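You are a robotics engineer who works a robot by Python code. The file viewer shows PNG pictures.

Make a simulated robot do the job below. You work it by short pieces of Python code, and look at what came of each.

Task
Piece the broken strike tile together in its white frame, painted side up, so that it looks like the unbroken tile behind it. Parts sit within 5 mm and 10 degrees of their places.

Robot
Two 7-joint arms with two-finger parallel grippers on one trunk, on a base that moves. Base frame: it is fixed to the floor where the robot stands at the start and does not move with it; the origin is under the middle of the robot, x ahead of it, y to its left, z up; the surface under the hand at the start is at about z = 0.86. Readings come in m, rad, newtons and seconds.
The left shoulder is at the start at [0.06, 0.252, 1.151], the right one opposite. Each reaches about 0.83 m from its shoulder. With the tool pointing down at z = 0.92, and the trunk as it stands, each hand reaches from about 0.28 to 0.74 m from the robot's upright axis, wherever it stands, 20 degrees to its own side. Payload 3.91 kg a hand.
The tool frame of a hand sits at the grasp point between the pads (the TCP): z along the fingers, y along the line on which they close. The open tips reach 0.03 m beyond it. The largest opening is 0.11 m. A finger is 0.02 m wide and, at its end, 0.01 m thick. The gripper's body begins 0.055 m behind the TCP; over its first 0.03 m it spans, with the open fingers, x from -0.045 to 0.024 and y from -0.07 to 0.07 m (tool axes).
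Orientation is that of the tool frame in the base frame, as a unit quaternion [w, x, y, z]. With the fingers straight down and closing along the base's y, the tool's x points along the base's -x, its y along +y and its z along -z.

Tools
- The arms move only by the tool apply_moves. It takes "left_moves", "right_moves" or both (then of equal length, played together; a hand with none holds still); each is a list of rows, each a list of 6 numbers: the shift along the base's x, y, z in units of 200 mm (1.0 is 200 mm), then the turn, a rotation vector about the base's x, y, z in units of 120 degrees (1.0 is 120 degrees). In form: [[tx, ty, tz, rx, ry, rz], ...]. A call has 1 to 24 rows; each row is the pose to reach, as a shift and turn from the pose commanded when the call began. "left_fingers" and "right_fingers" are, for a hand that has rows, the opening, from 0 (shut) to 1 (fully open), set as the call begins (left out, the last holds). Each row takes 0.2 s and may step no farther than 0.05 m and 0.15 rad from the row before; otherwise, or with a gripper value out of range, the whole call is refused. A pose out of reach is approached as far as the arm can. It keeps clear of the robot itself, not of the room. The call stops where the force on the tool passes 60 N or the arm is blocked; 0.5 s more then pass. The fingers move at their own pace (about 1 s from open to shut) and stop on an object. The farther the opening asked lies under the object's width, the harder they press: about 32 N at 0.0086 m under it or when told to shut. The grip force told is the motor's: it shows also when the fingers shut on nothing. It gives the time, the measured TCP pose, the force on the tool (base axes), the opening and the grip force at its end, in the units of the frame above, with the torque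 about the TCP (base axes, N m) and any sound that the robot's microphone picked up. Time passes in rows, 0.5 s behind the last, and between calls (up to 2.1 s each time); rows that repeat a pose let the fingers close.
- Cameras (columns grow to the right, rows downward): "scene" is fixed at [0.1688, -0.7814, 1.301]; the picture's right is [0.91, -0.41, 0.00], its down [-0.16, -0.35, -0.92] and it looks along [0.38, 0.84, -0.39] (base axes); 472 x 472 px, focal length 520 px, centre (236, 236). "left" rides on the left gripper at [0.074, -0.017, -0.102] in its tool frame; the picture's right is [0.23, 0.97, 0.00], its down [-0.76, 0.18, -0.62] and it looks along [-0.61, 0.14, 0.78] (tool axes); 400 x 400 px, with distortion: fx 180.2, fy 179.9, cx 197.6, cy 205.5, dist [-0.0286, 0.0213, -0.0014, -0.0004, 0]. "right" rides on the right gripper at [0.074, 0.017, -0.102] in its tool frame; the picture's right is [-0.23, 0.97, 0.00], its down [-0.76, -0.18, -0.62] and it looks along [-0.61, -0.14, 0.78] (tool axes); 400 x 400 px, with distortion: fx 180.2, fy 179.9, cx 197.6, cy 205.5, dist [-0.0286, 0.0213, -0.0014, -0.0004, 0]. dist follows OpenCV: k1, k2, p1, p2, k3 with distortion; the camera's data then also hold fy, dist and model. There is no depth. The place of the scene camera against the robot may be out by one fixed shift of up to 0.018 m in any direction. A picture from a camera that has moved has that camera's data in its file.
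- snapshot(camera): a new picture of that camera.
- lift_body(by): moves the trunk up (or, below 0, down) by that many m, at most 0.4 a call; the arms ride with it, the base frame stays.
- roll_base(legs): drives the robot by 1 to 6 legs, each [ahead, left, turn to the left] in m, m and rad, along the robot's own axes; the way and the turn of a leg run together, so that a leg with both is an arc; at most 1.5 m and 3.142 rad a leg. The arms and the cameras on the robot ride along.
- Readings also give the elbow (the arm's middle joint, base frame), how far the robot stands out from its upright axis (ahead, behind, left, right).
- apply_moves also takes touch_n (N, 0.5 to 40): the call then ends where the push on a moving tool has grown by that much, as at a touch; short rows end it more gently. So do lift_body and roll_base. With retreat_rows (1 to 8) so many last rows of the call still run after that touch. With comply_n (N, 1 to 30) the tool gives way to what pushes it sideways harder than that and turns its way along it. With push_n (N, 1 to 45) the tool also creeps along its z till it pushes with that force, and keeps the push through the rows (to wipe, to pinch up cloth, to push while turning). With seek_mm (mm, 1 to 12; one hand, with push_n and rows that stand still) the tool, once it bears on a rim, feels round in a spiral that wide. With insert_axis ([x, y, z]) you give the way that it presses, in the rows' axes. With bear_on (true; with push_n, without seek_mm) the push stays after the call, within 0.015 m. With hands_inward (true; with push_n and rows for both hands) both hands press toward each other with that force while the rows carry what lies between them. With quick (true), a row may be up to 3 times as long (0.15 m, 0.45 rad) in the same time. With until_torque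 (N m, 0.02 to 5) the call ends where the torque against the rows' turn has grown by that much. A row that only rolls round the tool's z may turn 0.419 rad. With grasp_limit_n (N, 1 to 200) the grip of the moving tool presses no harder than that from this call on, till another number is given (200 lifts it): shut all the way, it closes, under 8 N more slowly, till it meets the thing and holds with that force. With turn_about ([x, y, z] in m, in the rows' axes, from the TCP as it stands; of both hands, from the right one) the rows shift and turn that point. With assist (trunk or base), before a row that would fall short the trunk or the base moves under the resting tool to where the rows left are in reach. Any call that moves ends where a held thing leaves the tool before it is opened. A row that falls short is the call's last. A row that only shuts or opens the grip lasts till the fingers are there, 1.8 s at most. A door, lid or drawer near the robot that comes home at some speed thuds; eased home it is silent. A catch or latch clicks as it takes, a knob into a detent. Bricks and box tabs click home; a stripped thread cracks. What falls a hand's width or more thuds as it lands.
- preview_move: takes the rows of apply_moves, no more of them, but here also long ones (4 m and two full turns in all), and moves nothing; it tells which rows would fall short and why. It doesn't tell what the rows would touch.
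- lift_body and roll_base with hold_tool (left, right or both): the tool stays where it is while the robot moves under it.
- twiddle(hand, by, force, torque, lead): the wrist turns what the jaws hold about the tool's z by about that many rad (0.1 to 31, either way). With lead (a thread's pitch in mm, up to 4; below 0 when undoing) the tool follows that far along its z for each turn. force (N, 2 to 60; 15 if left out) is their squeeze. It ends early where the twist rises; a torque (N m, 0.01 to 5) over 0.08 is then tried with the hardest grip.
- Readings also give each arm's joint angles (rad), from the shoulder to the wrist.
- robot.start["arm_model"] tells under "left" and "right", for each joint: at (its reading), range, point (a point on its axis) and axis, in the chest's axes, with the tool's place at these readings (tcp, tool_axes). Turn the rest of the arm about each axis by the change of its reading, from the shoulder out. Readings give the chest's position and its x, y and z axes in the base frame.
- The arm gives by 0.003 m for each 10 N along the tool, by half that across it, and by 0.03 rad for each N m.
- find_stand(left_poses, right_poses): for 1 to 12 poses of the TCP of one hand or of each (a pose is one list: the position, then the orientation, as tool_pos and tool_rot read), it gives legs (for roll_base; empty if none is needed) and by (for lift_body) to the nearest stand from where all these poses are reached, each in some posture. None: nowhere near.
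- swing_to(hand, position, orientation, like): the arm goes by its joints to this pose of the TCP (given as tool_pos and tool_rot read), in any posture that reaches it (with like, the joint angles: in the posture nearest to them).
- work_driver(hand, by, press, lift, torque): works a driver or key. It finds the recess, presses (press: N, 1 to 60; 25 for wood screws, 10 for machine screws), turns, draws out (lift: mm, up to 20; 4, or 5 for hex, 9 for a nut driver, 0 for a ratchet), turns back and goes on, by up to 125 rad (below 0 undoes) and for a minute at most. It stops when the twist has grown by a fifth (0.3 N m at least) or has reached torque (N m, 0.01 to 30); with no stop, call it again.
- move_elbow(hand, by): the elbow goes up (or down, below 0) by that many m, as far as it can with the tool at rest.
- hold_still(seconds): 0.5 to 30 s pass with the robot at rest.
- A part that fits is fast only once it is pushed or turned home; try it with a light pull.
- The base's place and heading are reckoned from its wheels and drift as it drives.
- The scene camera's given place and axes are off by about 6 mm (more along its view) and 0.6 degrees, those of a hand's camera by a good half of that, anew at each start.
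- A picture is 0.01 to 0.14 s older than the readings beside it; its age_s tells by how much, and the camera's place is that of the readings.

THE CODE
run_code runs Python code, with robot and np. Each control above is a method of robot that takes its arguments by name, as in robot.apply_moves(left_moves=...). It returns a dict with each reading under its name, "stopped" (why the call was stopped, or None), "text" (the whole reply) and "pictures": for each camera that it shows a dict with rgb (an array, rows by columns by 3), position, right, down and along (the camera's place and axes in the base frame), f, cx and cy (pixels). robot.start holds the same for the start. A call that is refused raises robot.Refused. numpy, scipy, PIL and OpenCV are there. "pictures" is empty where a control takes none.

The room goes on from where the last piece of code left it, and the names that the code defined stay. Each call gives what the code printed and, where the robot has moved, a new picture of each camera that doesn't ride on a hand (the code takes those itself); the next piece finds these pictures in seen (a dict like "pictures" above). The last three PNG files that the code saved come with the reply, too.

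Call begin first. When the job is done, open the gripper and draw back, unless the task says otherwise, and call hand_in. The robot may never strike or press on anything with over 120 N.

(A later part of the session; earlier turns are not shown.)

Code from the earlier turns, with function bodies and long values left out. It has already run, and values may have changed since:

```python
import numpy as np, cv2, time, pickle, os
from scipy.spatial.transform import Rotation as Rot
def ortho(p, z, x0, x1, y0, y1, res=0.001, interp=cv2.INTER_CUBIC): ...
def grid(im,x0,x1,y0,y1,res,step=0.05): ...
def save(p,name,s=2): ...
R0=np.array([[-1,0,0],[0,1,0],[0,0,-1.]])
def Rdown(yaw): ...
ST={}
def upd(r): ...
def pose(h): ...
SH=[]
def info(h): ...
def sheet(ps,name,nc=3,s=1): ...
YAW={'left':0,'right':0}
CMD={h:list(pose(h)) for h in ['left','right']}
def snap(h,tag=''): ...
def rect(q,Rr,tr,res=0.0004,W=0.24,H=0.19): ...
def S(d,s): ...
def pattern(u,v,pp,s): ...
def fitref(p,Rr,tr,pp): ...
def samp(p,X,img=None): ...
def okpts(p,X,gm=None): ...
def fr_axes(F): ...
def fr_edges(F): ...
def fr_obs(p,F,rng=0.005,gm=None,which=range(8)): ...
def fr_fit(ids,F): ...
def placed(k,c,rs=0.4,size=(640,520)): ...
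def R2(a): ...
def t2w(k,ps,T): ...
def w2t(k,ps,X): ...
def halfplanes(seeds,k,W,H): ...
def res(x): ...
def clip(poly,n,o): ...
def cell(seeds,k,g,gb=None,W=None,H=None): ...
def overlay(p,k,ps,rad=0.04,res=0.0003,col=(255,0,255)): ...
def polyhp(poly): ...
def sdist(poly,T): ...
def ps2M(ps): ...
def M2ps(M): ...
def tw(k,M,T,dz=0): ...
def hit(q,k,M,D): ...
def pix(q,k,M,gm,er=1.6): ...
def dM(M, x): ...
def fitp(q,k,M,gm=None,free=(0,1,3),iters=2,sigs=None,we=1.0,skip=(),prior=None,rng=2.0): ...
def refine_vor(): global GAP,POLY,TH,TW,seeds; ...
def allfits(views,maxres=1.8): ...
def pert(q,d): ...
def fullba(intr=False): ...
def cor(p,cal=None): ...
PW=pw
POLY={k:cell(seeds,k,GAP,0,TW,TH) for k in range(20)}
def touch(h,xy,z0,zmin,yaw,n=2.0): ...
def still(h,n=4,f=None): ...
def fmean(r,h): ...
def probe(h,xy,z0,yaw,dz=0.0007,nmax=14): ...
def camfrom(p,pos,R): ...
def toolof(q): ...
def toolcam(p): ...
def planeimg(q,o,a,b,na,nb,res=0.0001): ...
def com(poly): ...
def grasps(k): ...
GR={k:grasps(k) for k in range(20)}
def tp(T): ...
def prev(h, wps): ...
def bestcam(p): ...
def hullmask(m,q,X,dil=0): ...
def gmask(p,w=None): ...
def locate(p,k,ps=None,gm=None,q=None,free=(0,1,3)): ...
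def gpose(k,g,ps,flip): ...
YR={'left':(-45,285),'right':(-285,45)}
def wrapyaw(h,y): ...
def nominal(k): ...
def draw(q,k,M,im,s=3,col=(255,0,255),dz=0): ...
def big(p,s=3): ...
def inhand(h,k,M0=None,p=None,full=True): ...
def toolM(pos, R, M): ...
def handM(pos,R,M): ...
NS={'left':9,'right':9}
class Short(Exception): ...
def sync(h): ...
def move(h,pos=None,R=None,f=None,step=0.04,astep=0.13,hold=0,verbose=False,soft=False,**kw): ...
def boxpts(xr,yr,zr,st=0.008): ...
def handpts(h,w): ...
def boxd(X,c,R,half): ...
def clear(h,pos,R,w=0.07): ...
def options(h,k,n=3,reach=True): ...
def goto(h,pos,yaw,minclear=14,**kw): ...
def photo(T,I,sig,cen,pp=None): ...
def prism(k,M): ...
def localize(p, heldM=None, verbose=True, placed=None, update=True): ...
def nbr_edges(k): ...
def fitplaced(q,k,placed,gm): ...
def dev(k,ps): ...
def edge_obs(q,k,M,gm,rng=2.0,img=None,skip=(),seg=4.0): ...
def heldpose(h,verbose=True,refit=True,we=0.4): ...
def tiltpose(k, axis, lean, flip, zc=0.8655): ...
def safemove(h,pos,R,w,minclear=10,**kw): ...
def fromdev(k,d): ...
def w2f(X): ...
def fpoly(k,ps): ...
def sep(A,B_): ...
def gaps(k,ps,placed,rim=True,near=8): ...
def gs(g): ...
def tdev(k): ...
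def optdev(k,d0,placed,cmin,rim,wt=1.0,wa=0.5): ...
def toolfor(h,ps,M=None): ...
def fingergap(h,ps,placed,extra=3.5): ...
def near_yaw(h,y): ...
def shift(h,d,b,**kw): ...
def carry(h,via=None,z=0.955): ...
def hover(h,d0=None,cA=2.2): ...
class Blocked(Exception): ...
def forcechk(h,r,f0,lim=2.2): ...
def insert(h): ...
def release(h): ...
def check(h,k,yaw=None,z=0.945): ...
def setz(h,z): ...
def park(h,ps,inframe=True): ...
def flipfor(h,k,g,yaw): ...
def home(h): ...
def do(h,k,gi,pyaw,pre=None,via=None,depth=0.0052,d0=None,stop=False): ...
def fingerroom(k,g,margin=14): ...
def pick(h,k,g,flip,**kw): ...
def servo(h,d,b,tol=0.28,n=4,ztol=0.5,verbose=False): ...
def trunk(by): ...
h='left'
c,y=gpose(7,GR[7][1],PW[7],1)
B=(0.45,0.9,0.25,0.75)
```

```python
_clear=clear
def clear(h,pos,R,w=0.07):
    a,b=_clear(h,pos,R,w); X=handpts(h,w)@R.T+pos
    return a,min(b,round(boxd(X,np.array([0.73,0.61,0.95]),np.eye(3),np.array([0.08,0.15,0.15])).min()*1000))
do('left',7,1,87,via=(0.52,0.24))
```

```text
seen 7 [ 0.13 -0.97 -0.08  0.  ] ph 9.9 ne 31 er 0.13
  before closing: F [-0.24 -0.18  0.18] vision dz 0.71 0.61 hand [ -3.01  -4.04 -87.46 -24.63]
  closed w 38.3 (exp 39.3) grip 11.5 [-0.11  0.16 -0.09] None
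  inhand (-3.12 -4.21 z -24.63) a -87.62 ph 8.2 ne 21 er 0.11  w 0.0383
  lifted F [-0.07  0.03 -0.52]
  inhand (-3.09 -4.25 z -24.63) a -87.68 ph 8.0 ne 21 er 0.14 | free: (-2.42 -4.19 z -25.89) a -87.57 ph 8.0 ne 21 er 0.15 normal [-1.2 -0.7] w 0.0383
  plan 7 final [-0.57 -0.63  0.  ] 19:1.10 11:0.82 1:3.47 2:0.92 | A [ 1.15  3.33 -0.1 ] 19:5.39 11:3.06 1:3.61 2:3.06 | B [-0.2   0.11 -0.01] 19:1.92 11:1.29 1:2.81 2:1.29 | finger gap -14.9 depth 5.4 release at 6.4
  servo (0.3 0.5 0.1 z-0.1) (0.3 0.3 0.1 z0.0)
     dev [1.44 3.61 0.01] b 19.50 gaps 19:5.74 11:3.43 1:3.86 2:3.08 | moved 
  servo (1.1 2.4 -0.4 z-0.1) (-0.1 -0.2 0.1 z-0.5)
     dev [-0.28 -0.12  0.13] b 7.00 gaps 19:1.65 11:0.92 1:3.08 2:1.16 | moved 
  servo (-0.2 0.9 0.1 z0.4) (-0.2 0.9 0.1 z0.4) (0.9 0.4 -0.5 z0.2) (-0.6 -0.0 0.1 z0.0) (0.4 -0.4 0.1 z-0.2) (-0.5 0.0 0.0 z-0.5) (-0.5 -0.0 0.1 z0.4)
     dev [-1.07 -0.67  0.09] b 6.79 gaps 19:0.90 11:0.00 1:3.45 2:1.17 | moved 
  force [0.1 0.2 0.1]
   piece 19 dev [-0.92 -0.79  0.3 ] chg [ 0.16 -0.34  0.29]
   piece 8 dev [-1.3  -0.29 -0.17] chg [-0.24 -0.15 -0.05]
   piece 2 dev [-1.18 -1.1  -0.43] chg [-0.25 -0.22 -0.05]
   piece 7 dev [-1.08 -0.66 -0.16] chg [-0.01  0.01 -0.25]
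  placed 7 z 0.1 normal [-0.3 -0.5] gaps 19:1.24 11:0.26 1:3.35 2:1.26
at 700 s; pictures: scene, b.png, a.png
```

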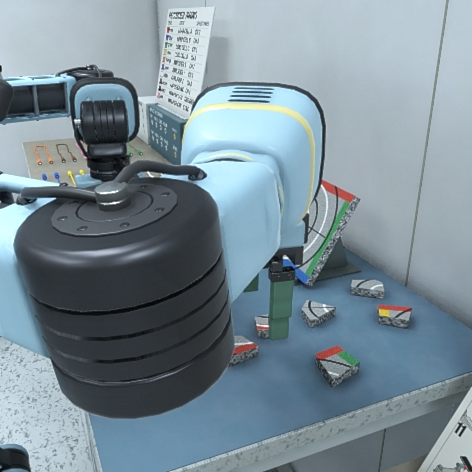

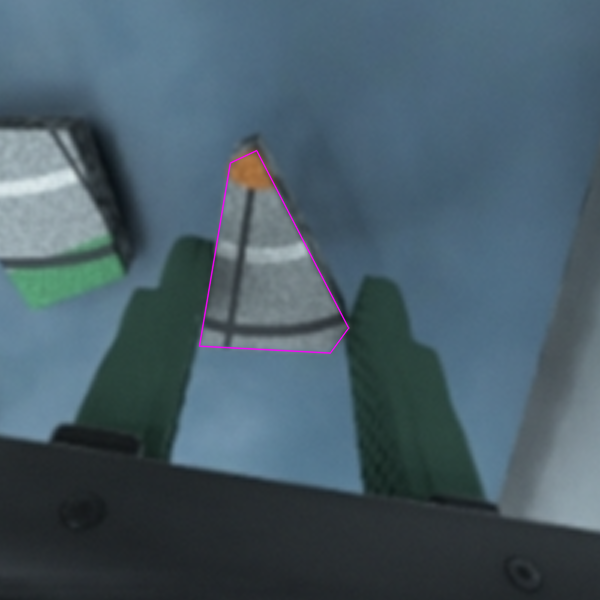

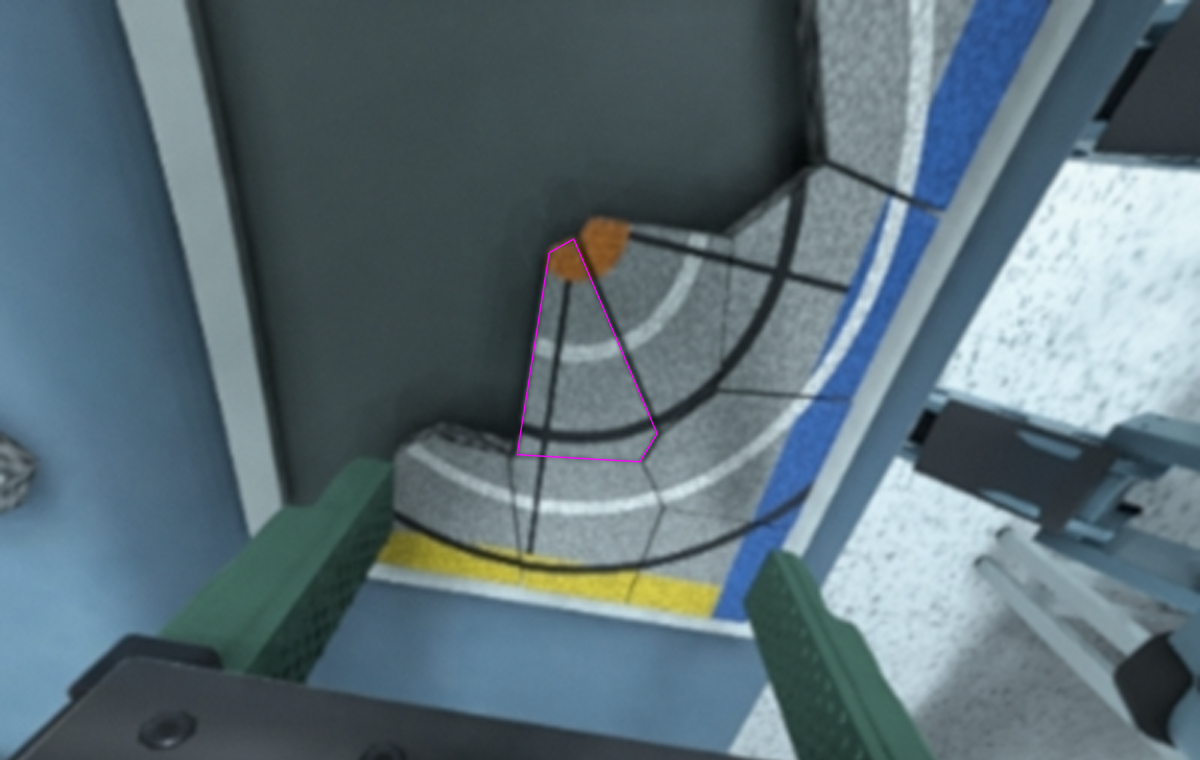

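```python
do('left',9,0,3,pre=(0.47,0.13),via=(0.45,0.08))
options('left',6,3,False); print(fingerroom(6,GR[6][0]))
```

```text
seen 9 [ 0.08  0.4  -0.24  0.  ] ph 4.6 ne 27 er 0.19
  before closing: F [ 0.29 -0.35  0.51] vision dz 0.49 0.60 hand [ -0.04   5.33  -4.51 -25.35]
  closed w 48.6 (exp 49.4) grip 12.0 [-0.2  -0.09  0.07] None
  inhand (0.24 6.69 z -25.35) a -4.79 ph 4.9 ne 14 er 0.17  w 0.0486
  lifted F [ 0.24  0.18 -0.63]
  inhand (0.23 6.72 z -25.35) a -4.81 ph 5.0 ne 14 er 0.28 | free: (-0.02 6.60 z -24.85) a -4.39 ph 4.9 ne 14 er 0.26 normal [ 0.6 -0.3] w 0.0486
  plan 9 final [-0.87 -0.52  0.  ] 8:1.22 13:1.15 2:1.33 7:6.26 | A [ 0.63  2.74 -0.01] 8:4.63 13:3.08 2:3.08 7:7.79 | B [-0.9  -0.37  0.01] 8:1.30 13:1.30 2:1.30 7:6.12 | finger gap -11.5 depth 4.7 release at 5.7
  servo (0.9 -0.8 -0.5 z0.0) (-0.1 -0.6 0.1 z0.5) (0.5 0.4 0.1 z0.1) (0.5 0.4 0.1 z-0.0) (-0.1 -0.5 0.1 z-0.2) (-0.1 -0.4 -0.5 z-0.4) (-0.6 0.9 0.1 z0.4)
     dev [0.01 3.61 0.08] b 19.85 gaps 8:4.62 13:4.06 2:2.50 7:7.20 | moved 
  servo (1.2 2.4 -0.1 z-0.6) (0.5 0.6 -0.1 z0.3) (0.0 -0.3 -0.1 z0.1) (0.0 -0.3 -0.1 z0.1)
     dev [-0.86 -0.7  -0.14] b 7.59 gaps 8:0.91 13:0.87 2:1.38 7:6.40 | moved 
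  servo (0.1 -0.1 -0.0 z-0.0)
     dev [-0.78 -0.62 -0.05] b 5.64 gaps 8:0.99 13:0.91 2:1.43 7:6.39 | moved 
  force [0.  0.2 0.1]
   piece 19 dev [-1.07 -0.55 -0.01] chg [-0.16  0.24 -0.31]
   piece 8 dev [-1.06 -0.19 -0.11] chg [0.24 0.1  0.06]
   piece 13 dev [-0.83 -0.59  0.12] chg [-0.02 -0.06  0.07]
   piece 0 dev [-1.44  0.12  0.5 ] chg [0.11 0.14 0.07]
   piece 2 dev [-0.95 -0.93 -0.52] chg [ 0.23  0.17 -0.09]
   piece 9 dev [-0.62 -0.62  0.39] chg [0.16 0.01 0.44]
  placed 9 z 0.4 normal [0.2 0.9] gaps 8:1.06 13:0.91 2:1.12 7:6.50
6 g 0 flip 0 sc 7.2 pick yaw 196 place yaw 179 clear (160, 67) 
6 g 0 flip 1 sc 7.2 pick yaw 16 place yaw -1 clear (161, 75) 
6 g 1 flip 0 sc 1.2 pick yaw -5 place yaw -23 clear (155, 83) 
6 g 1 flip 1 sc 1.2 pick yaw 175 place yaw 157 clear (155, 63) 
6 g 2 flip 0 sc 0.7 pick yaw 275 place yaw 257 clear (188, 46) 
6 g 2 flip 1 sc 0.7 pick yaw 95 place yaw 77 clear (127, 72) 
56.407534539026074
at 735 s; pictures: scene, b.png, a.png
```

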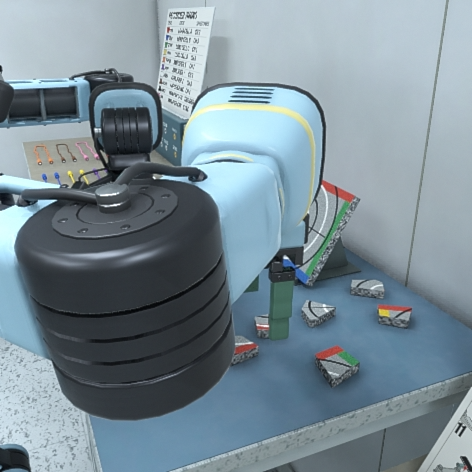

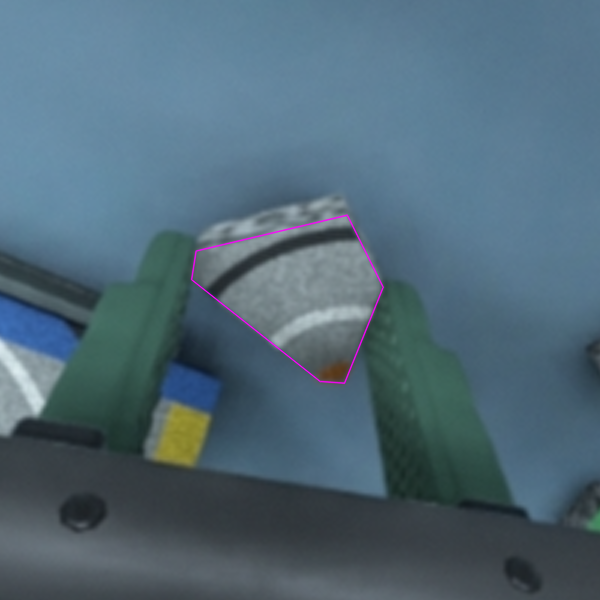

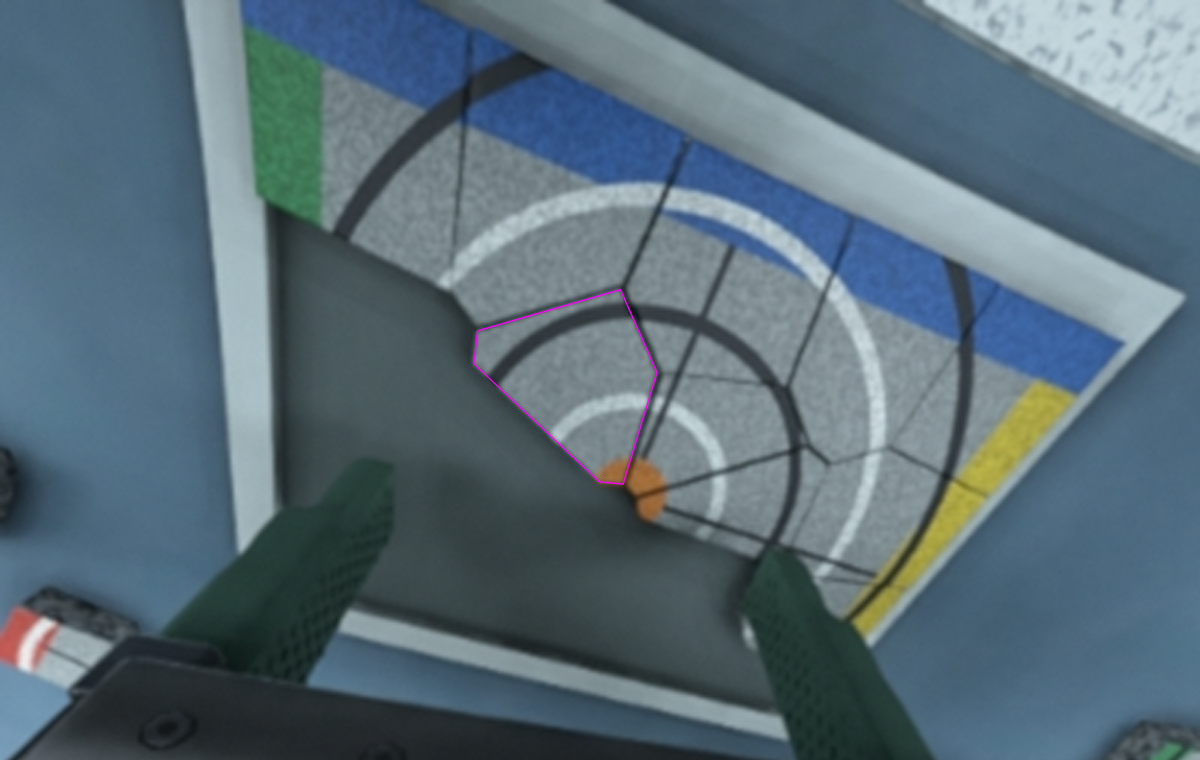

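```python
do('left',6,0,-1,pre=(0.5,0.27),via=(0.47,0.2))
goto('left',[0.38,0.0,0.97],5); home('left')
options('right',16,2,False); options('right',17,3,False); options('right',18,3,False)
```

```text
seen 6 [ 0.61 -0.61  0.17  0.  ] ph 5.3 ne 26 er 0.20
  before closing: F [-0.03  0.4   0.13] vision dz 0.38 0.62 hand [ -0.1   -1.2   -0.03 -25.07]
  closed w 54.4 (exp 55.1) grip 12.6 [-0.04 -0.17 -0.08] None
  inhand (-0.08 -1.19 z -25.07) a 0.04 ph 5.7 ne 13 er 0.28  w 0.0544
  lifted F [-0.18  0.32 -0.53]
  inhand (-0.16 -1.18 z -25.07) a -0.05 ph 5.2 ne 13 er 0.46 | free: (-0.26 -1.20 z -24.86) a -0.05 ph 5.2 ne 13 er 0.46 normal [0.2 0.3] w 0.0544
  plan 6 final [-1.14 -0.36  0.18] 13:1.10 0:0.59 9:0.61 R:1.86 | A [1.17 1.82 0.47] 13:4.14 0:3.13 9:3.12 | B [-0.54  0.29  0.15] 13:1.99 0:1.29 9:1.26 R:1.27 | finger gap -12.4 depth 4.9 release at 5.9
  servo (1.2 -0.5 -0.0 z0.5) (-0.1 0.1 -0.0 z0.0)
     dev [1.08 1.89 0.43] b 19.54 gaps 13:4.12 0:3.21 9:3.00 R:-0.45 | moved 
  servo (1.6 1.8 0.2 z-0.4) (-0.5 -0.2 0.3 z0.4) (-0.4 -0.2 -0.3 z0.2) (0.1 -0.5 -0.3 z-0.2) (0.2 -0.4 0.3 z-0.7) (0.0 0.7 0.2 z0.6) (-0.1 0.1 0.2 z0.2)
     dev [-0.63  0.39  0.39] b 7.74 gaps 13:1.97 0:1.53 9:1.21 R:1.27 | moved 
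  servo (0.5 0.7 -0.3 z-0.4) (0.5 0.8 -0.2 z-0.3) (0.1 -0.3 -0.4 z0.2) (0.1 -0.1 0.3 z-0.3)
     dev [-1.06 -0.49  0.46] b 5.64 gaps 13:0.96 0:0.63 9:0.71 R:1.68 | moved 
  force [ 0.2 -0.   0. ]
   piece 13 dev [-0.91 -0.59  0.1 ] chg [-0.08 -0.   -0.02]
   piece 0 dev [-1.51  0.08  0.42] chg [-0.07 -0.04 -0.08]
   piece 9 dev [-0.6  -0.52  0.5 ] chg [0.02 0.09 0.11]
   piece 6 dev [-0.99 -0.39  0.39] chg [ 0.08  0.09 -0.07]
  placed 6 z 0.2 normal [-0.1 -0.3] gaps 13:1.15 0:0.75 9:0.75 R:1.63
16 g 0 flip 0 sc 7.7 pick yaw -52 place yaw -298 clear (47, 143) 
16 g 0 flip 1 sc 7.7 pick yaw -232 place yaw -118 clear (47, 143) 
16 g 1 flip 0 sc 6.9 pick yaw -280 place yaw -165 clear (49, 139) 
16 g 1 flip 1 sc 6.9 pick yaw -100 place yaw 15 clear (29, 140) 
17 g 0 flip 0 sc 3.8 pick yaw -140 place yaw -196 clear (65, -8) 
17 g 0 flip 1 sc 3.8 pick yaw 40 place yaw -16 clear (65, 30) 
17 g 1 flip 0 sc 0.4 pick yaw -35 place yaw -91 clear (66, 24) 
17 g 1 flip 1 sc 0.4 pick yaw -215 place yaw -271 clear (80, 5) 
17 g 2 flip 0 sc -0.7 pick yaw -225 place yaw -281 clear (67, 32) 
17 g 2 flip 1 sc -0.7 pick yaw -45 place yaw -101 clear (47, 38) 
18 g 0 flip 0 sc 3.7 pick yaw -123 place yaw -176 clear (-1, -2) 
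18 g 0 flip 1 sc 3.7 pick yaw 57 place yaw 4 clear (-7, 21) 
18 g 1 flip 0 sc 3.4 pick yaw -220 place yaw -273 clear (-7, -3) 
18 g 1 flip 1 sc 3.4 pick yaw -40 place yaw -93 clear (-8, 8) 
18 g 2 flip 0 sc -0.5 pick yaw 49 place yaw -4 clear (-8, 15) 
18 g 2 flip 1 sc -0.5 pick yaw -131 place yaw -184 clear (-7, -15)
at 775 s; pictures: scene, b.png, a.png
```

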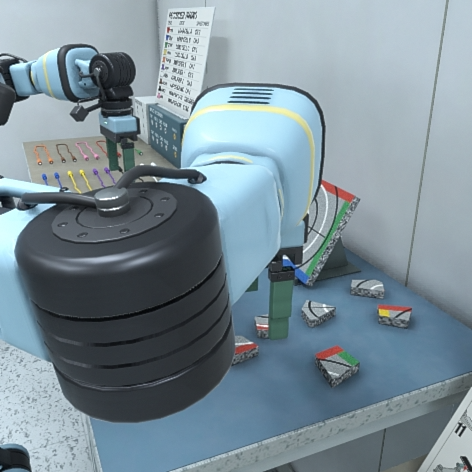

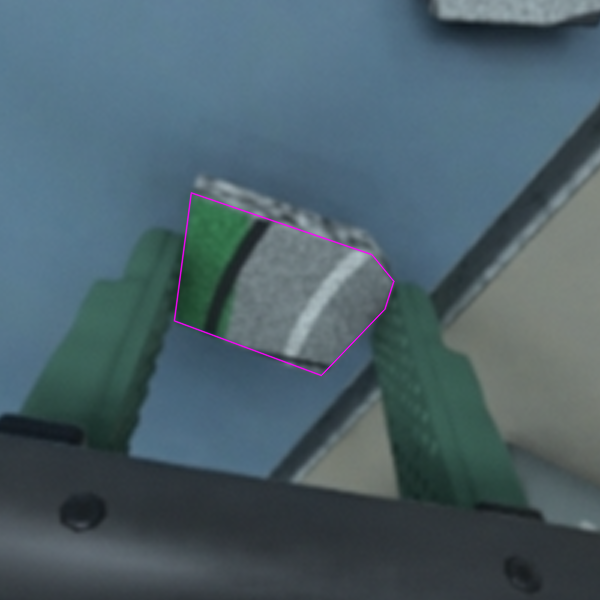

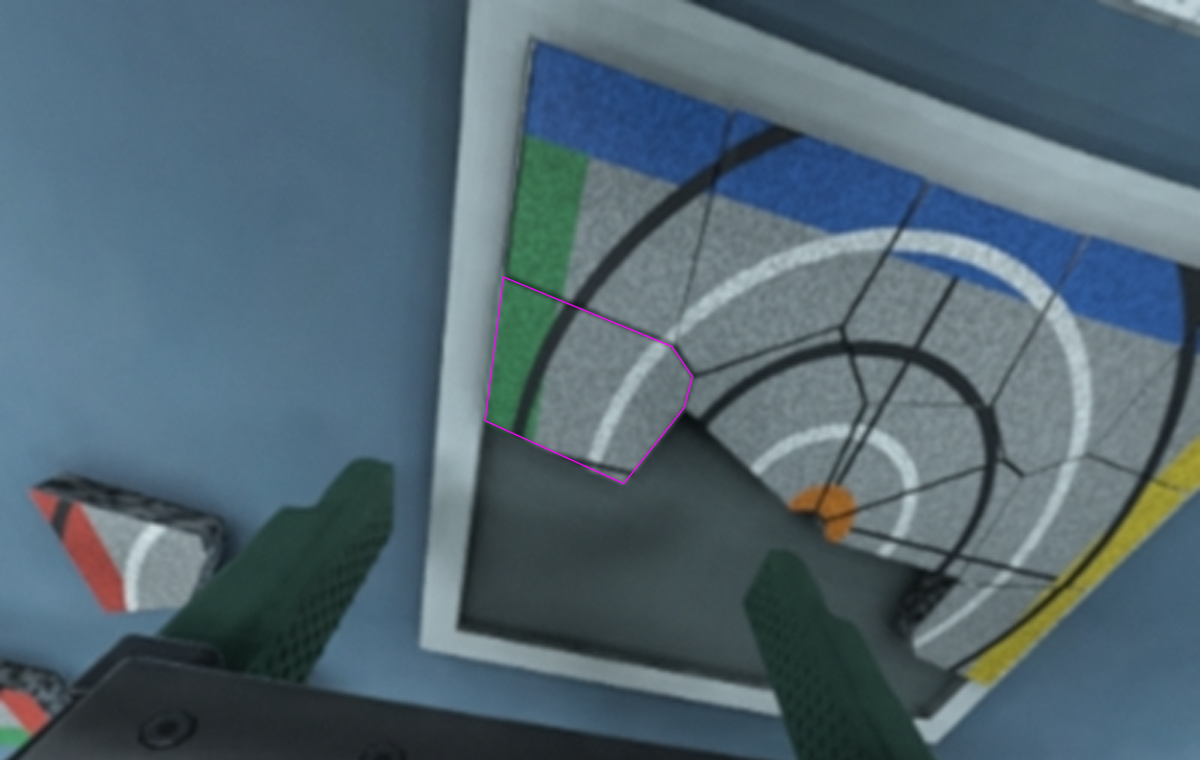

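```python
h='right'
do(h,16,0,-118,pre=(0.5,-0.24),via=(0.48,-0.16))
goto(h,[0.42,-0.15,0.97],-130); goto(h,[0.52,-0.28,0.97],-270); goto(h,[0.64,-0.28,0.965],-295); info(h)
c,y=gpose(17,GR[17][0],PW[17],1); print(c,y,fingerroom(17,GR[17][0]))
print(prev(h,[([c[0],c[1],0.955],Rdown(y)),([c[0],c[1],0.90],Rdown(y))])['text'])
```

```text
seen 16 [-1.17 -0.91  0.07  0.  ] ph 10.5 ne 29 er 0.25
  before closing: F [-0.51 -0.15  0.07] vision dz 0.82 0.75 hand [-6.000e-02 -6.260e+00  1.161e+02 -2.461e+01]
  closed w 49.8 (exp 50.4) grip 12.0 [ 0.12  0.08 -0.15] None
  inhand (-0.41 -4.80 z -24.61) a 116.75 ph 9.9 ne 19 er 0.41  w 0.0498
  lifted F [-0.05  0.02 -0.81]
  inhand (-0.41 -4.80 z -24.61) a 116.72 ph 10.3 ne 18 er 0.66 | free: (-1.15 -4.51 z -23.53) a 116.26 ph 10.4 ne 17 er 0.64 normal [0.2 1.6] w 0.0498
  plan 16 final [-0.95 -0.7   0.03] 9:0.60 6:0.88 | A [-2.08  2.48  0.39] 9:3.11 6:3.11 | B [-1.08  0.08  0.13] 9:1.29 6:1.30 | finger gap -13.7 depth 5.4 release at 6.4
  servo (-0.5 -1.0 0.0 z0.2) (0.1 0.7 0.0 z-0.0) (0.1 0.7 0.0 z-0.0) (-0.2 -0.2 0.1 z-0.2)
     dev [-2.31  2.31  0.48] b 19.33 gaps 9:2.89 6:3.23 | moved 11:(0.2 -0.5 0.1)
  servo (-1.1 2.5 0.3 z0.6) (-0.2 0.0 -0.1 z0.1)
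     dev [-1.31  0.13  0.04] b 7.57 gaps 9:1.20 6:1.42 | moved 
  servo (-0.3 0.8 -0.0 z-0.1) (0.5 0.4 -0.1 z-0.4) (0.4 0.4 -0.1 z-0.3) (0.2 -0.2 0.3 z-0.1)
     dev [-0.78 -0.87  0.34] b 6.31 gaps 9:0.64 6:0.59 | moved 
  force [0.2 0.1 0. ]
   piece 2 dev [-0.86 -1.06 -0.47] chg [ 0.09 -0.12  0.05]
   piece 7 dev [-0.88 -0.61 -0.11] chg [0.2  0.05 0.05]
   piece 9 dev [-0.4  -0.62  0.71] chg [ 0.2  -0.09  0.21]
   piece 16 dev [-0.66 -1.03  0.29] chg [ 0.12 -0.15 -0.05]
  placed 16 z 0.2 normal [-0.7  0.1] gaps 9:0.44 6:0.52
right [ 0.641  -0.2793  0.9653] yaw 65.00 tilt 0.23 w 0.0986 F [0.1, -0.5, 0.3] q [2.063, 0.562, -1.623, 1.075, -1.527, 1.564, 2.519] elb [0.3593, -0.4048, 1.1545] chest [0.0435, 0.0007, 1.1543] t 820.2
[ 0.68796688 -0.24806564  0.876     ] 40.30718257289874 38.81378366279479
every row is in reach
at 820 s; pictures: scene, b.png, a.png
```

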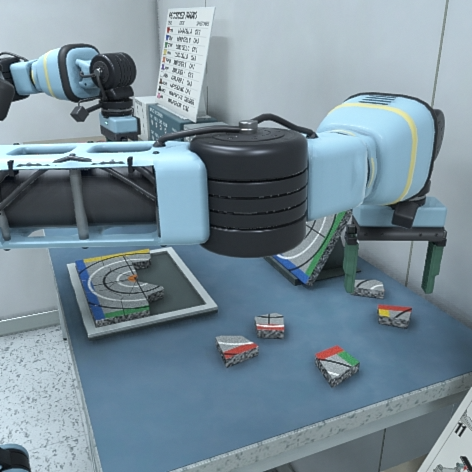

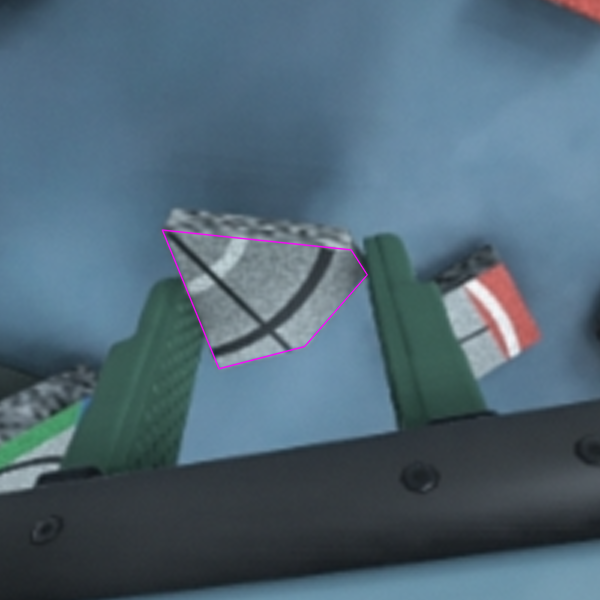

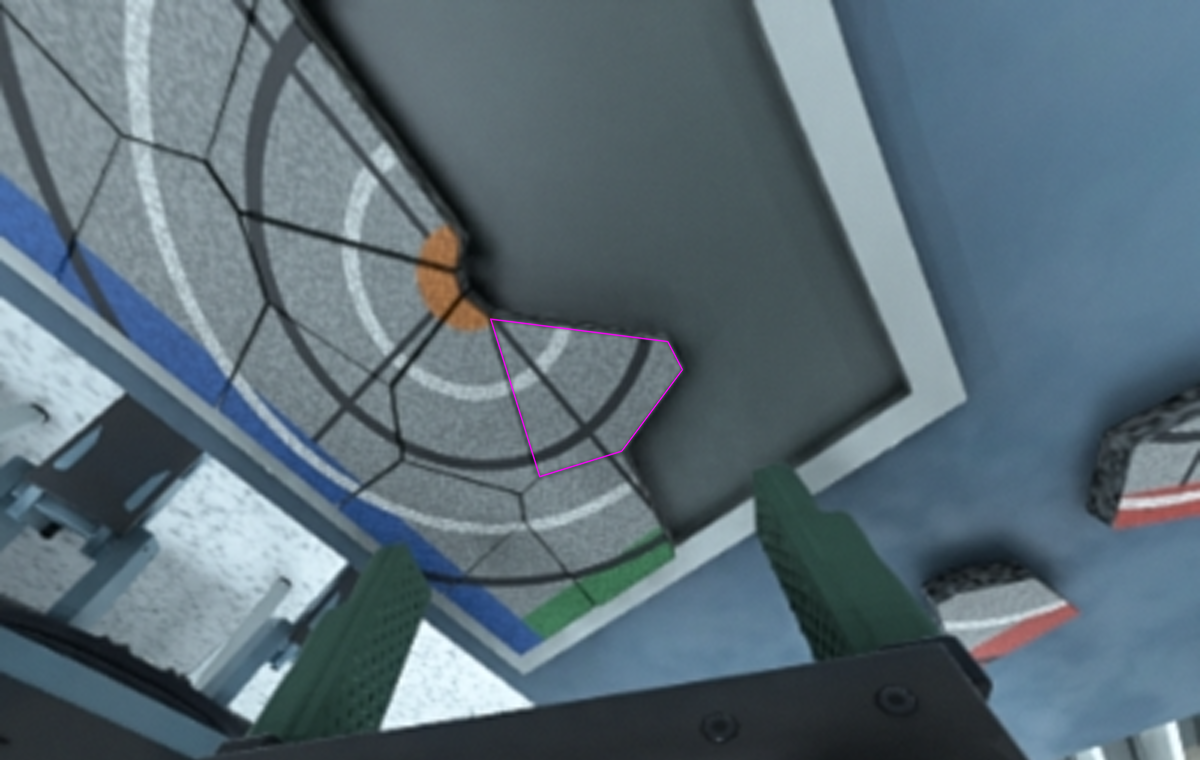

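```python
YR['right']=(-315,45)
try: im=pick(h,17,GR[17][0],1)
finally: YR['right']=(-285,45)
save(im,'b.png',1)
goto(h,[CMD[h][0][0]-0.01,CMD[h][0][1],0.955],YAW[h]+3,step=0.02); goto(h,[0.64,-0.27,0.96],-295,step=0.02); goto(h,[0.52,-0.24,0.96],-260,step=0.03); goto(h,[0.46,-0.15,0.96],-100,step=0.03)
carry(h); hover(h); insert(h); im=release(h); save(im,'a.png',1)
```

```text
seen 17 [-1.   -0.09 -0.15  0.  ] ph 6.2 ne 33 er 0.18
  before closing: F [-0.15  0.12 -0.31] vision dz 1.98 1.72 hand [ -6.49  -1.93  14.89 -24.32]
  closed w 49.3 (exp 50.0) grip 12.2 [0.24 0.04 0.17] None
  inhand (-6.49 -1.33 z -24.32) a 14.78 ph 6.1 ne 22 er 0.23  w 0.0493
  lifted F [ 0.18 -0.08 -1.02]
  inhand (-6.56 -1.32 z -24.32) a 14.65 ph 6.5 ne 21 er 0.33 | free: (-6.94 -1.15 z -23.70) a 14.88 ph 6.4 ne 21 er 0.33 normal [-0.  -1.1] w 0.0493
  plan 17 final [-0.2  -1.06  0.  ] 1:0.60 L:0.60 T:1.76 | A [ 0.23  1.4  -0.07] 1:3.12 | B [ 0.53 -0.55 -0.01] 1:1.23 L:1.32 T:1.24 | finger gap 13.4 depth 5.7 release at 0.4
  servo (0.1 -0.6 0.5 z0.4) (-0.0 -0.4 -0.0 z0.0) (-0.0 -0.3 -0.0 z0.1)
     dev [ 0.22  1.06 -0.09] b 19.56 gaps 1:2.73 L:0.99 T:-0.39 | moved 
  servo (-0.9 2.7 -0.1 z-0.2) (-0.2 0.4 -0.1 z-0.5) (-0.2 0.5 -0.1 z0.4) (0.2 -0.3 -0.1 z0.0)
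     dev [ 0.73 -0.84 -0.15] b 7.53 gaps 1:0.87 L:1.48 T:1.48 | moved 
  servo (1.0 0.4 -0.1 z0.5) (-0.2 -0.2 0.3 z0.4)
     dev [-0.36 -1.25  0.27] b 1.17 gaps 1:0.30 L:0.35 T:1.81 | moved 2:(-0.2 0.0 -0.5)
  force [-0.2  0.1  0.3]
   piece 1 dev [ 0.35 -0.57 -0.23] chg [ 0.28  0.03 -0.16]
   piece 7 dev [-0.97 -0.66 -0.18] chg [-0.1  -0.06 -0.07]
   piece 17 dev [-0.22 -0.74  0.3 ] chg [0.14 0.52 0.03]
  placed 17 z 0.8 normal [2.2 0.3] gaps 1:0.66 L:0.48 T:1.29
at 860 s; pictures: scene, b.png, a.png
```

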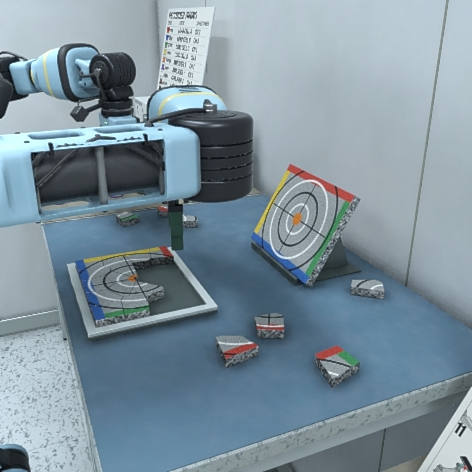

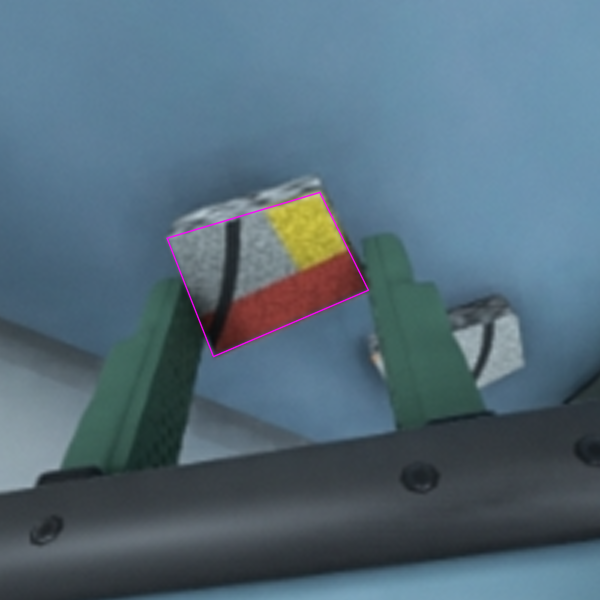

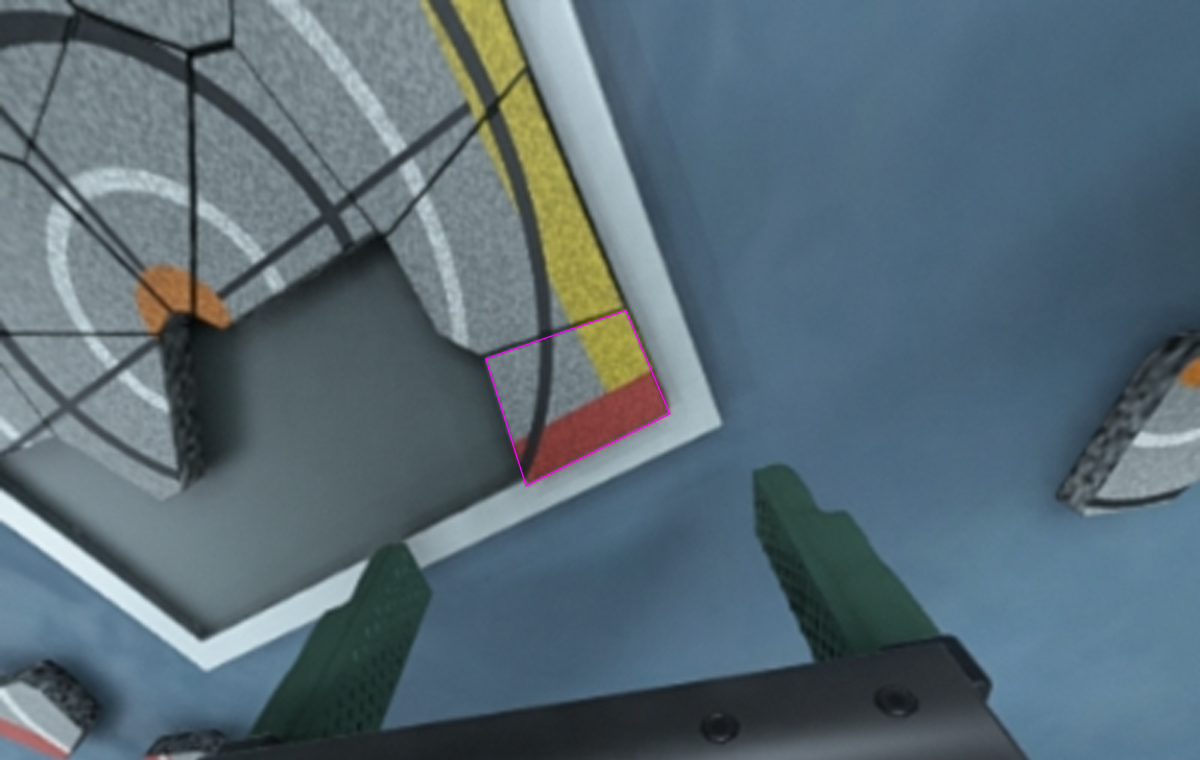

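```python
goto(h,[0.42,0.0,0.97],-30); goto(h,[0.52,-0.27,0.98],-123)
def tiltpose(k,axis,lean,flip,zc=0.8655,c=None):
    a=np.radians(axis); ax=np.array([np.cos(a),np.sin(a),0]); l=np.array([-np.sin(a),np.cos(a),0])
    R=Rot.from_rotvec(-ax*np.radians(lean)).as_matrix()@Rdown(axis-90+180*flip)
    c=t2w(k,PW[k],com(POLY[k])[0] if c is None else c); t=np.radians(abs(lean))
    tip=np.array([c[0],c[1],zc+0.01*np.sin(t)])-l*np.sign(lean)*0.01*np.cos(t)
    return tip-R[:,2]*0.03,R
g=GR[18][0]; print(gpose(18,g,PW[18],0))
for axis in (147,):
    for lean in (20,30,40):
        pos,R=tiltpose(18,axis,lean,1,c=g['c']); X=handpts('right',0.07)@R.T+pos
        print(axis,lean,pos.round(3),R[:,2].round(2),clear('right',pos,R,0.07),prev('right',[(pos-R[:,2]*0.05+[0,0,0.02],R),(pos,R)])['text'][:150].replace('\n',' '))
```

```text
(array([ 0.69746678, -0.16996269,  0.876     ]), np.float64(-122.79804185048405))
147 20 [ 0.697 -0.171  0.897] [ 0.19  0.29 -0.94] (17, 19) every row is in reach
147 30 [ 0.694 -0.175  0.896] [ 0.27  0.42 -0.87] (23, 34) every row is in reach
147 40 [ 0.691 -0.18   0.895] [ 0.35  0.54 -0.77] (25, 44) every row is in reach
at 863 s; pictures: scene
```

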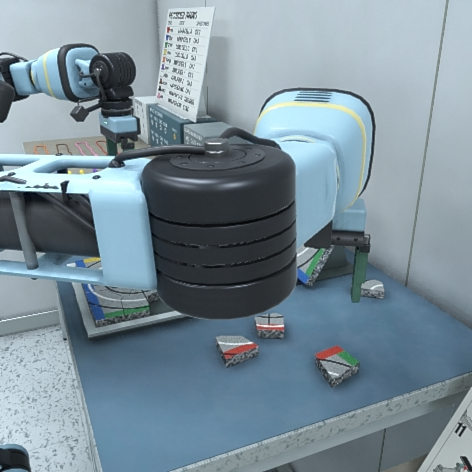

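```python
pos,R=tiltpose(18,147,35,1,c=g['c'])
safemove(h,[0.60,-0.28,0.98],R,0.1,f=0.069/0.11)
safemove(h,pos-R[:,2]*0.04,R,0.069,step=0.02,hold=2); info(h)
p=snap(h,'far'); f=locate(p,18); print(f['ps'],PW[18],f['ph'],f['er'].std()); assert np.abs(f['ps']-PW[18])[:2].max()<0.004; PW[18]=f['ps']
im=big(p); draw(bestcam(p),18,f['M'],im); save(im[:900],'b.png',1)
pos,R=tiltpose(18,gpose(18,g,PW[18],0)[1]+270,35,1,c=g['c'])
r=safemove(h,pos,R,0.069,step=0.005,touch_n=5,hold=1); info(h)
assert not r['stopped']
zg=CMD[h][0][2]
r=upd(robot.apply_moves(right_moves=[[0.]*6]*8,right_fingers=0.0,grasp_limit_n=16)); print(ST['right_gripper_width'],ST['right_gripper_force'],fmean(r,h))
safemove(h,pos+[-0.005,-0.008,0.012],R,0.055,step=0.004,hold=3); print(fmean(ST,h),ST['right_gripper_width'])
p=snap(h,'far'); save(big(p)[:900],'a.png',1)
```

```text
path clearance [126 124  88]
  path clearance [34 54 38]
right [ 0.6793 -0.1966  0.9288] yaw -123.27 tilt 35.00 w 0.0685 F [-0.5, 0.0, 0.3] q [1.866, 0.634, -1.47, 1.197, -1.4, 0.981, -0.529] elb [0.3466, -0.426, 1.1026] chest [0.0446, 0.0001, 1.1525] t 867.1
[ 0.70090147 -0.16882365 51.74068976  0.876     ] [ 0.70122003 -0.16749248 51.8294601   0.876     ] 5.879460533668366 0.2425858950680537
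  path clearance [25 42  6]
right [ 0.6917 -0.1786  0.8958] yaw -122.57 tilt 35.02 w 0.0685 F [-0.2, -0.2, -0.2] q [1.815, 0.55, -1.47, 1.087, -1.401, 0.946, -0.586] elb [0.3529, -0.401, 1.0864] chest [0.0447, 0.0003, 1.1525] t 869.3
0.0529 13.6 [ 0.02 -0.09  0.07]
  path clearance [31 42  6]
[ 0.03 -0.08 -0.7 ] 0.0529
at 873 s; pictures: scene, b.png, a.png
```

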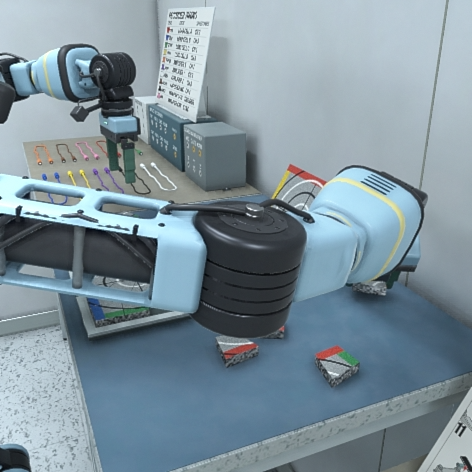

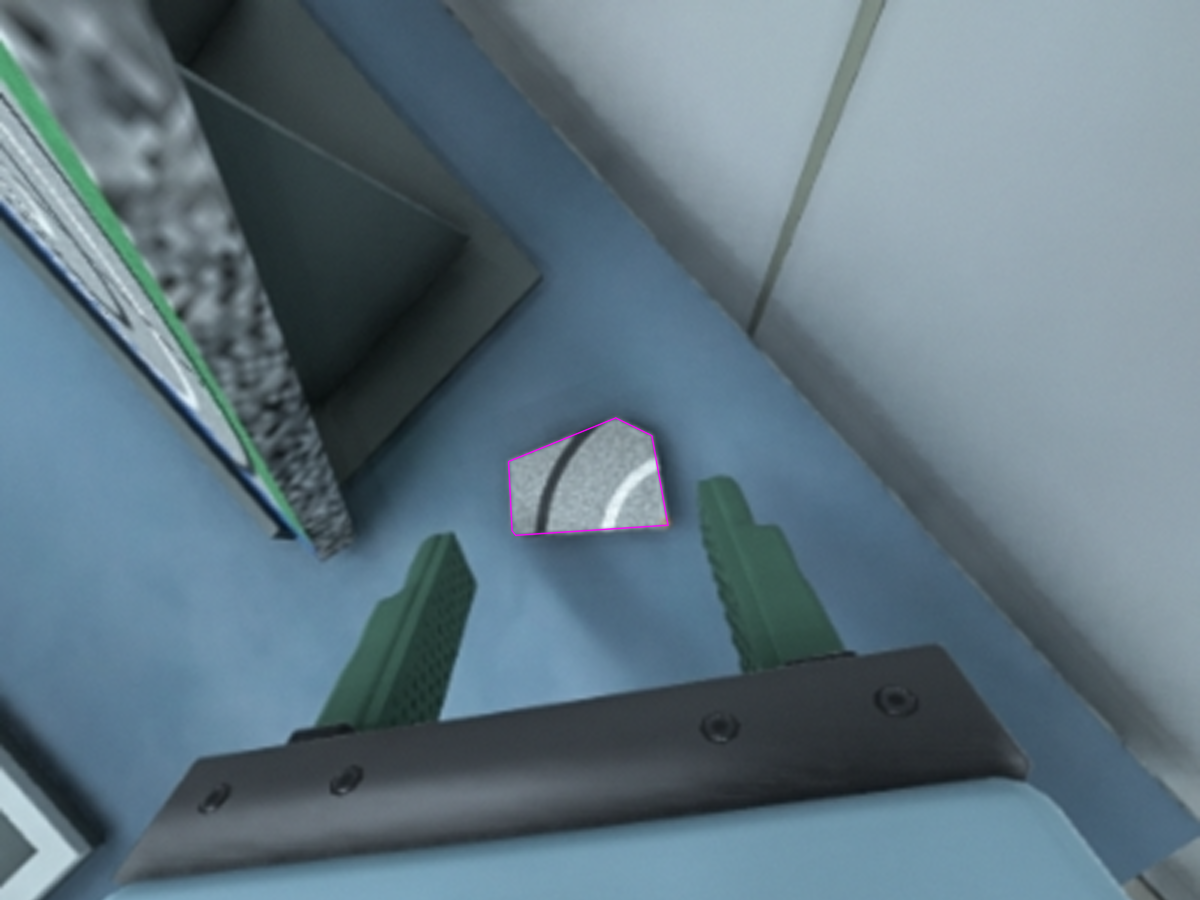

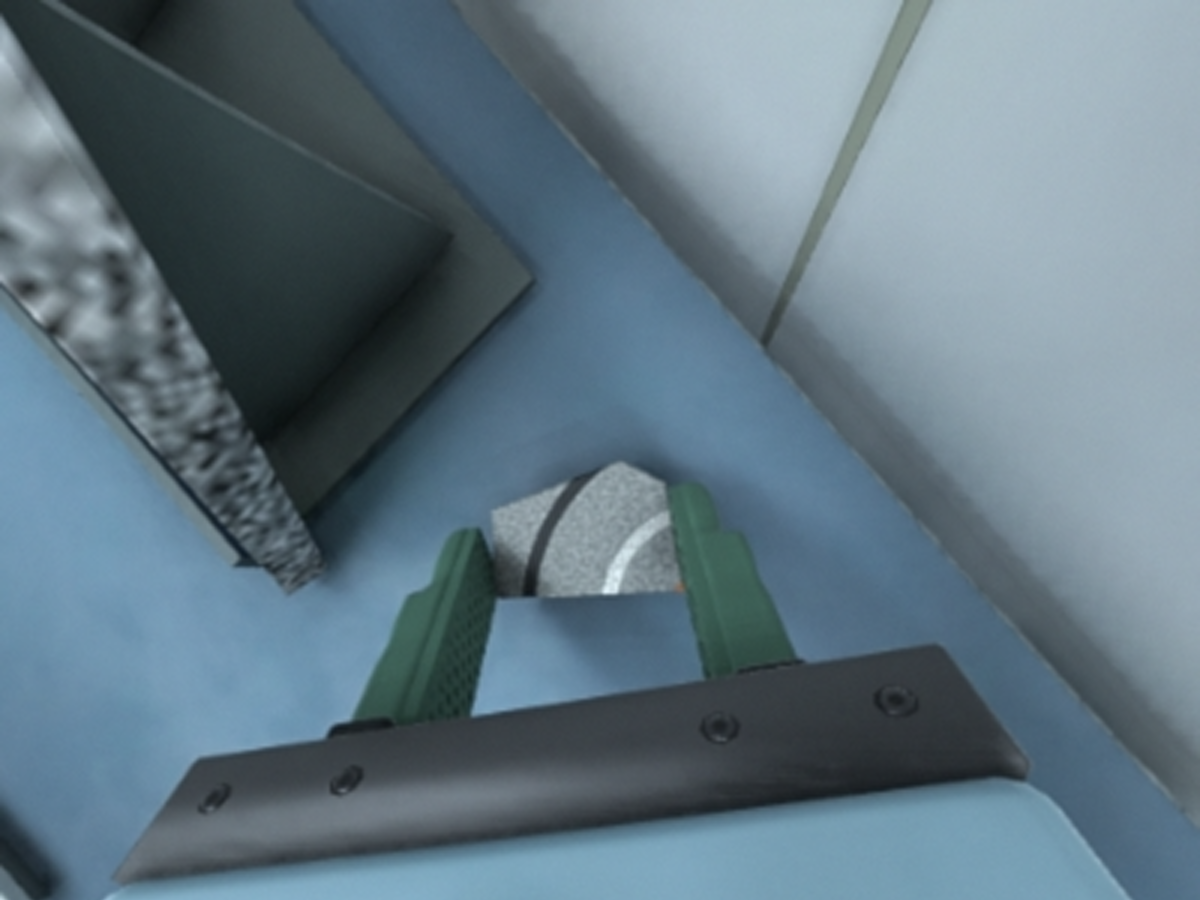

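```python
pos0=pos.copy()
safemove(h,[0.64,-0.26,0.95],R,0.055,step=0.025); safemove(h,[0.52,-0.2,0.96],R,0.055,step=0.03); safemove(h,[0.515,-0.075,0.95],R,0.055,step=0.03)
safemove(h,[0.515,-0.075,zg+0.006],R,0.055,step=0.015,hold=2); f0=fmean(still(h,4),h)[2]
for dz in np.arange(3,-3.1,-0.75):
    r=move(h,[0.515,-0.075,zg+dz*0.001],hold=3); F=fmean(r,h)[2]-f0
    if F>1.5: break
print(dz,F)
still(h,5,f=0.066/0.11)
move(h,CMD[h][0]-R[:,2]*0.03+[0,0,0.01],step=0.02,hold=1)
p=snap(h,'far'); ps=PW[18].copy(); ps[:2]+=np.array([0.515,-0.075])-pos0[:2]
f=locate(p,18,ps=ps); f=locate(p,18,ps=f['ps']); print(f['ps'],f['ph'],f['er'].std()); PW[18]=f['ps']
safemove(h,[0.49,-0.1,0.97],Rdown(-123),0.066); YAW[h]=-123
options(h,18,2,False)
```

```text
path clearance [35 47 18]
  path clearance [97 94 60]
  path clearance [ 62 214  60]
  path clearance [ 37 219  12]
-0.75 1.8900000000000001
[ 0.52388918 -0.06504988 51.85189918  0.876     ] 6.147290439665346 0.2360847262035561
  path clearance [ 53 206  39]
18 g 0 flip 0 sc 3.7 pick yaw -123 place yaw -176 clear (32, 176) 
18 g 0 flip 1 sc 3.7 pick yaw 57 place yaw 4 clear (32, 199) 
18 g 1 flip 0 sc 3.4 pick yaw -220 place yaw -273 clear (33, 174) 
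18 g 1 flip 1 sc 3.4 pick yaw -40 place yaw -93 clear (33, 186)
at 889 s; pictures: scene
```

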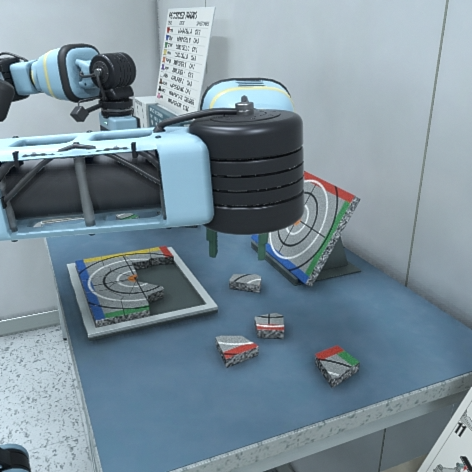

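```python
do(h,18,1,-93,pre=(0.47,-0.09),via=(0.45,-0.04))
home('right')
options('left',4,3,False); options('left',3,3,False); options('left',5,2,False)
```

```text
seen 18 [0.42 0.64 0.   0.  ] ph 6.4 ne 29 er 0.13
  before closing: F [0.14 0.08 0.2 ] vision dz 0.30 0.07 hand [ -6.3   -4.68  92.19 -24.72]
  closed w 36.1 (exp 37.0) grip 11.5 [-0.06  0.16  0.16] None
  inhand (-8.30 -7.93 z -24.72) a 98.85 ph 11.9 ne 6 er 1.08  w 0.0361
  lifted F [-0.26 -0.12 -0.31]
  inhand (-10.14 -12.83 z -24.72) a 105.78 ph 16.1 ne 7 er 0.75 | free: (-13.99 -12.25 z -17.76) a 103.49 ph 17.1 ne 6 er 0.46 normal [6.7 3.1] w 0.0361
Traceback (most recent call last):
  File "code67", line 2, in <module>
    do(h,18,1,-93,pre=(0.47,-0.09),via=(0.45,-0.04))
    ~~^^^^^^^^^^^^^^^^^^^^^^^^^^^^^^^^^^^^^^^^^^^^^^
  File "code48", line 7, in do
    im=pick(h,k,g,fl,depth=depth); save(im,'b.png',1)
  File "code49", line 12, in pick
    return _pick(h,k,g,flip,**kw)
  File "code45", line 31, in pick
    assert f['ph']<15
           ^^^^^^^^^^
AssertionError
at 900 s; pictures: scene
```

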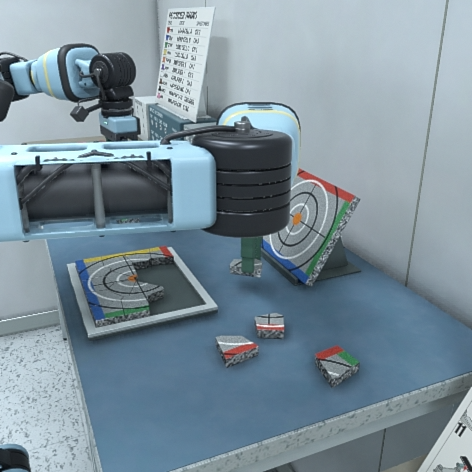

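```python
k=18; M0=ps2M(np.array([-0.0063,-0.0040,92.2,-0.02472]))
p=snap(h,'hand'); q=camfrom(p,np.zeros(3),R0); gm=gmask(p)
f=fitp(q,k,M0,gm,free=(0,1,3),iters=3,we=1.0,prior=np.array([1,1,1,0.7,1,1.]))
print((f['ps']*[1000,1000,1,1000]).round(2),f['ph'],f['ne'],[(e[0],round(float(r),1)) for e,r in zip(f['eo'],f['er'])])
im=big(p,5); im0=im.copy(); draw(q,k,f['M'],im,s=5); sheet([im0[600:1200,700:1300],im[600:1200,700:1300]],'a.png',2)
```

```text
[ -6.34  -4.06  92.28 -24.72] 7.70765053252751 17 [(0, 0.1), (0, -0.3), (0, -0.4), (0, 0.0), (0, -0.2), (2, -0.2), (3, -0.4), (3, -0.3), (3, 0.1), (3, 0.2), (3, 0.3), (3, 0.0), (5, -0.3), (5, -0.3), (5, -0.3), (5, -0.2), (5, 0.2)]
at 900 s; pictures: a.png
```

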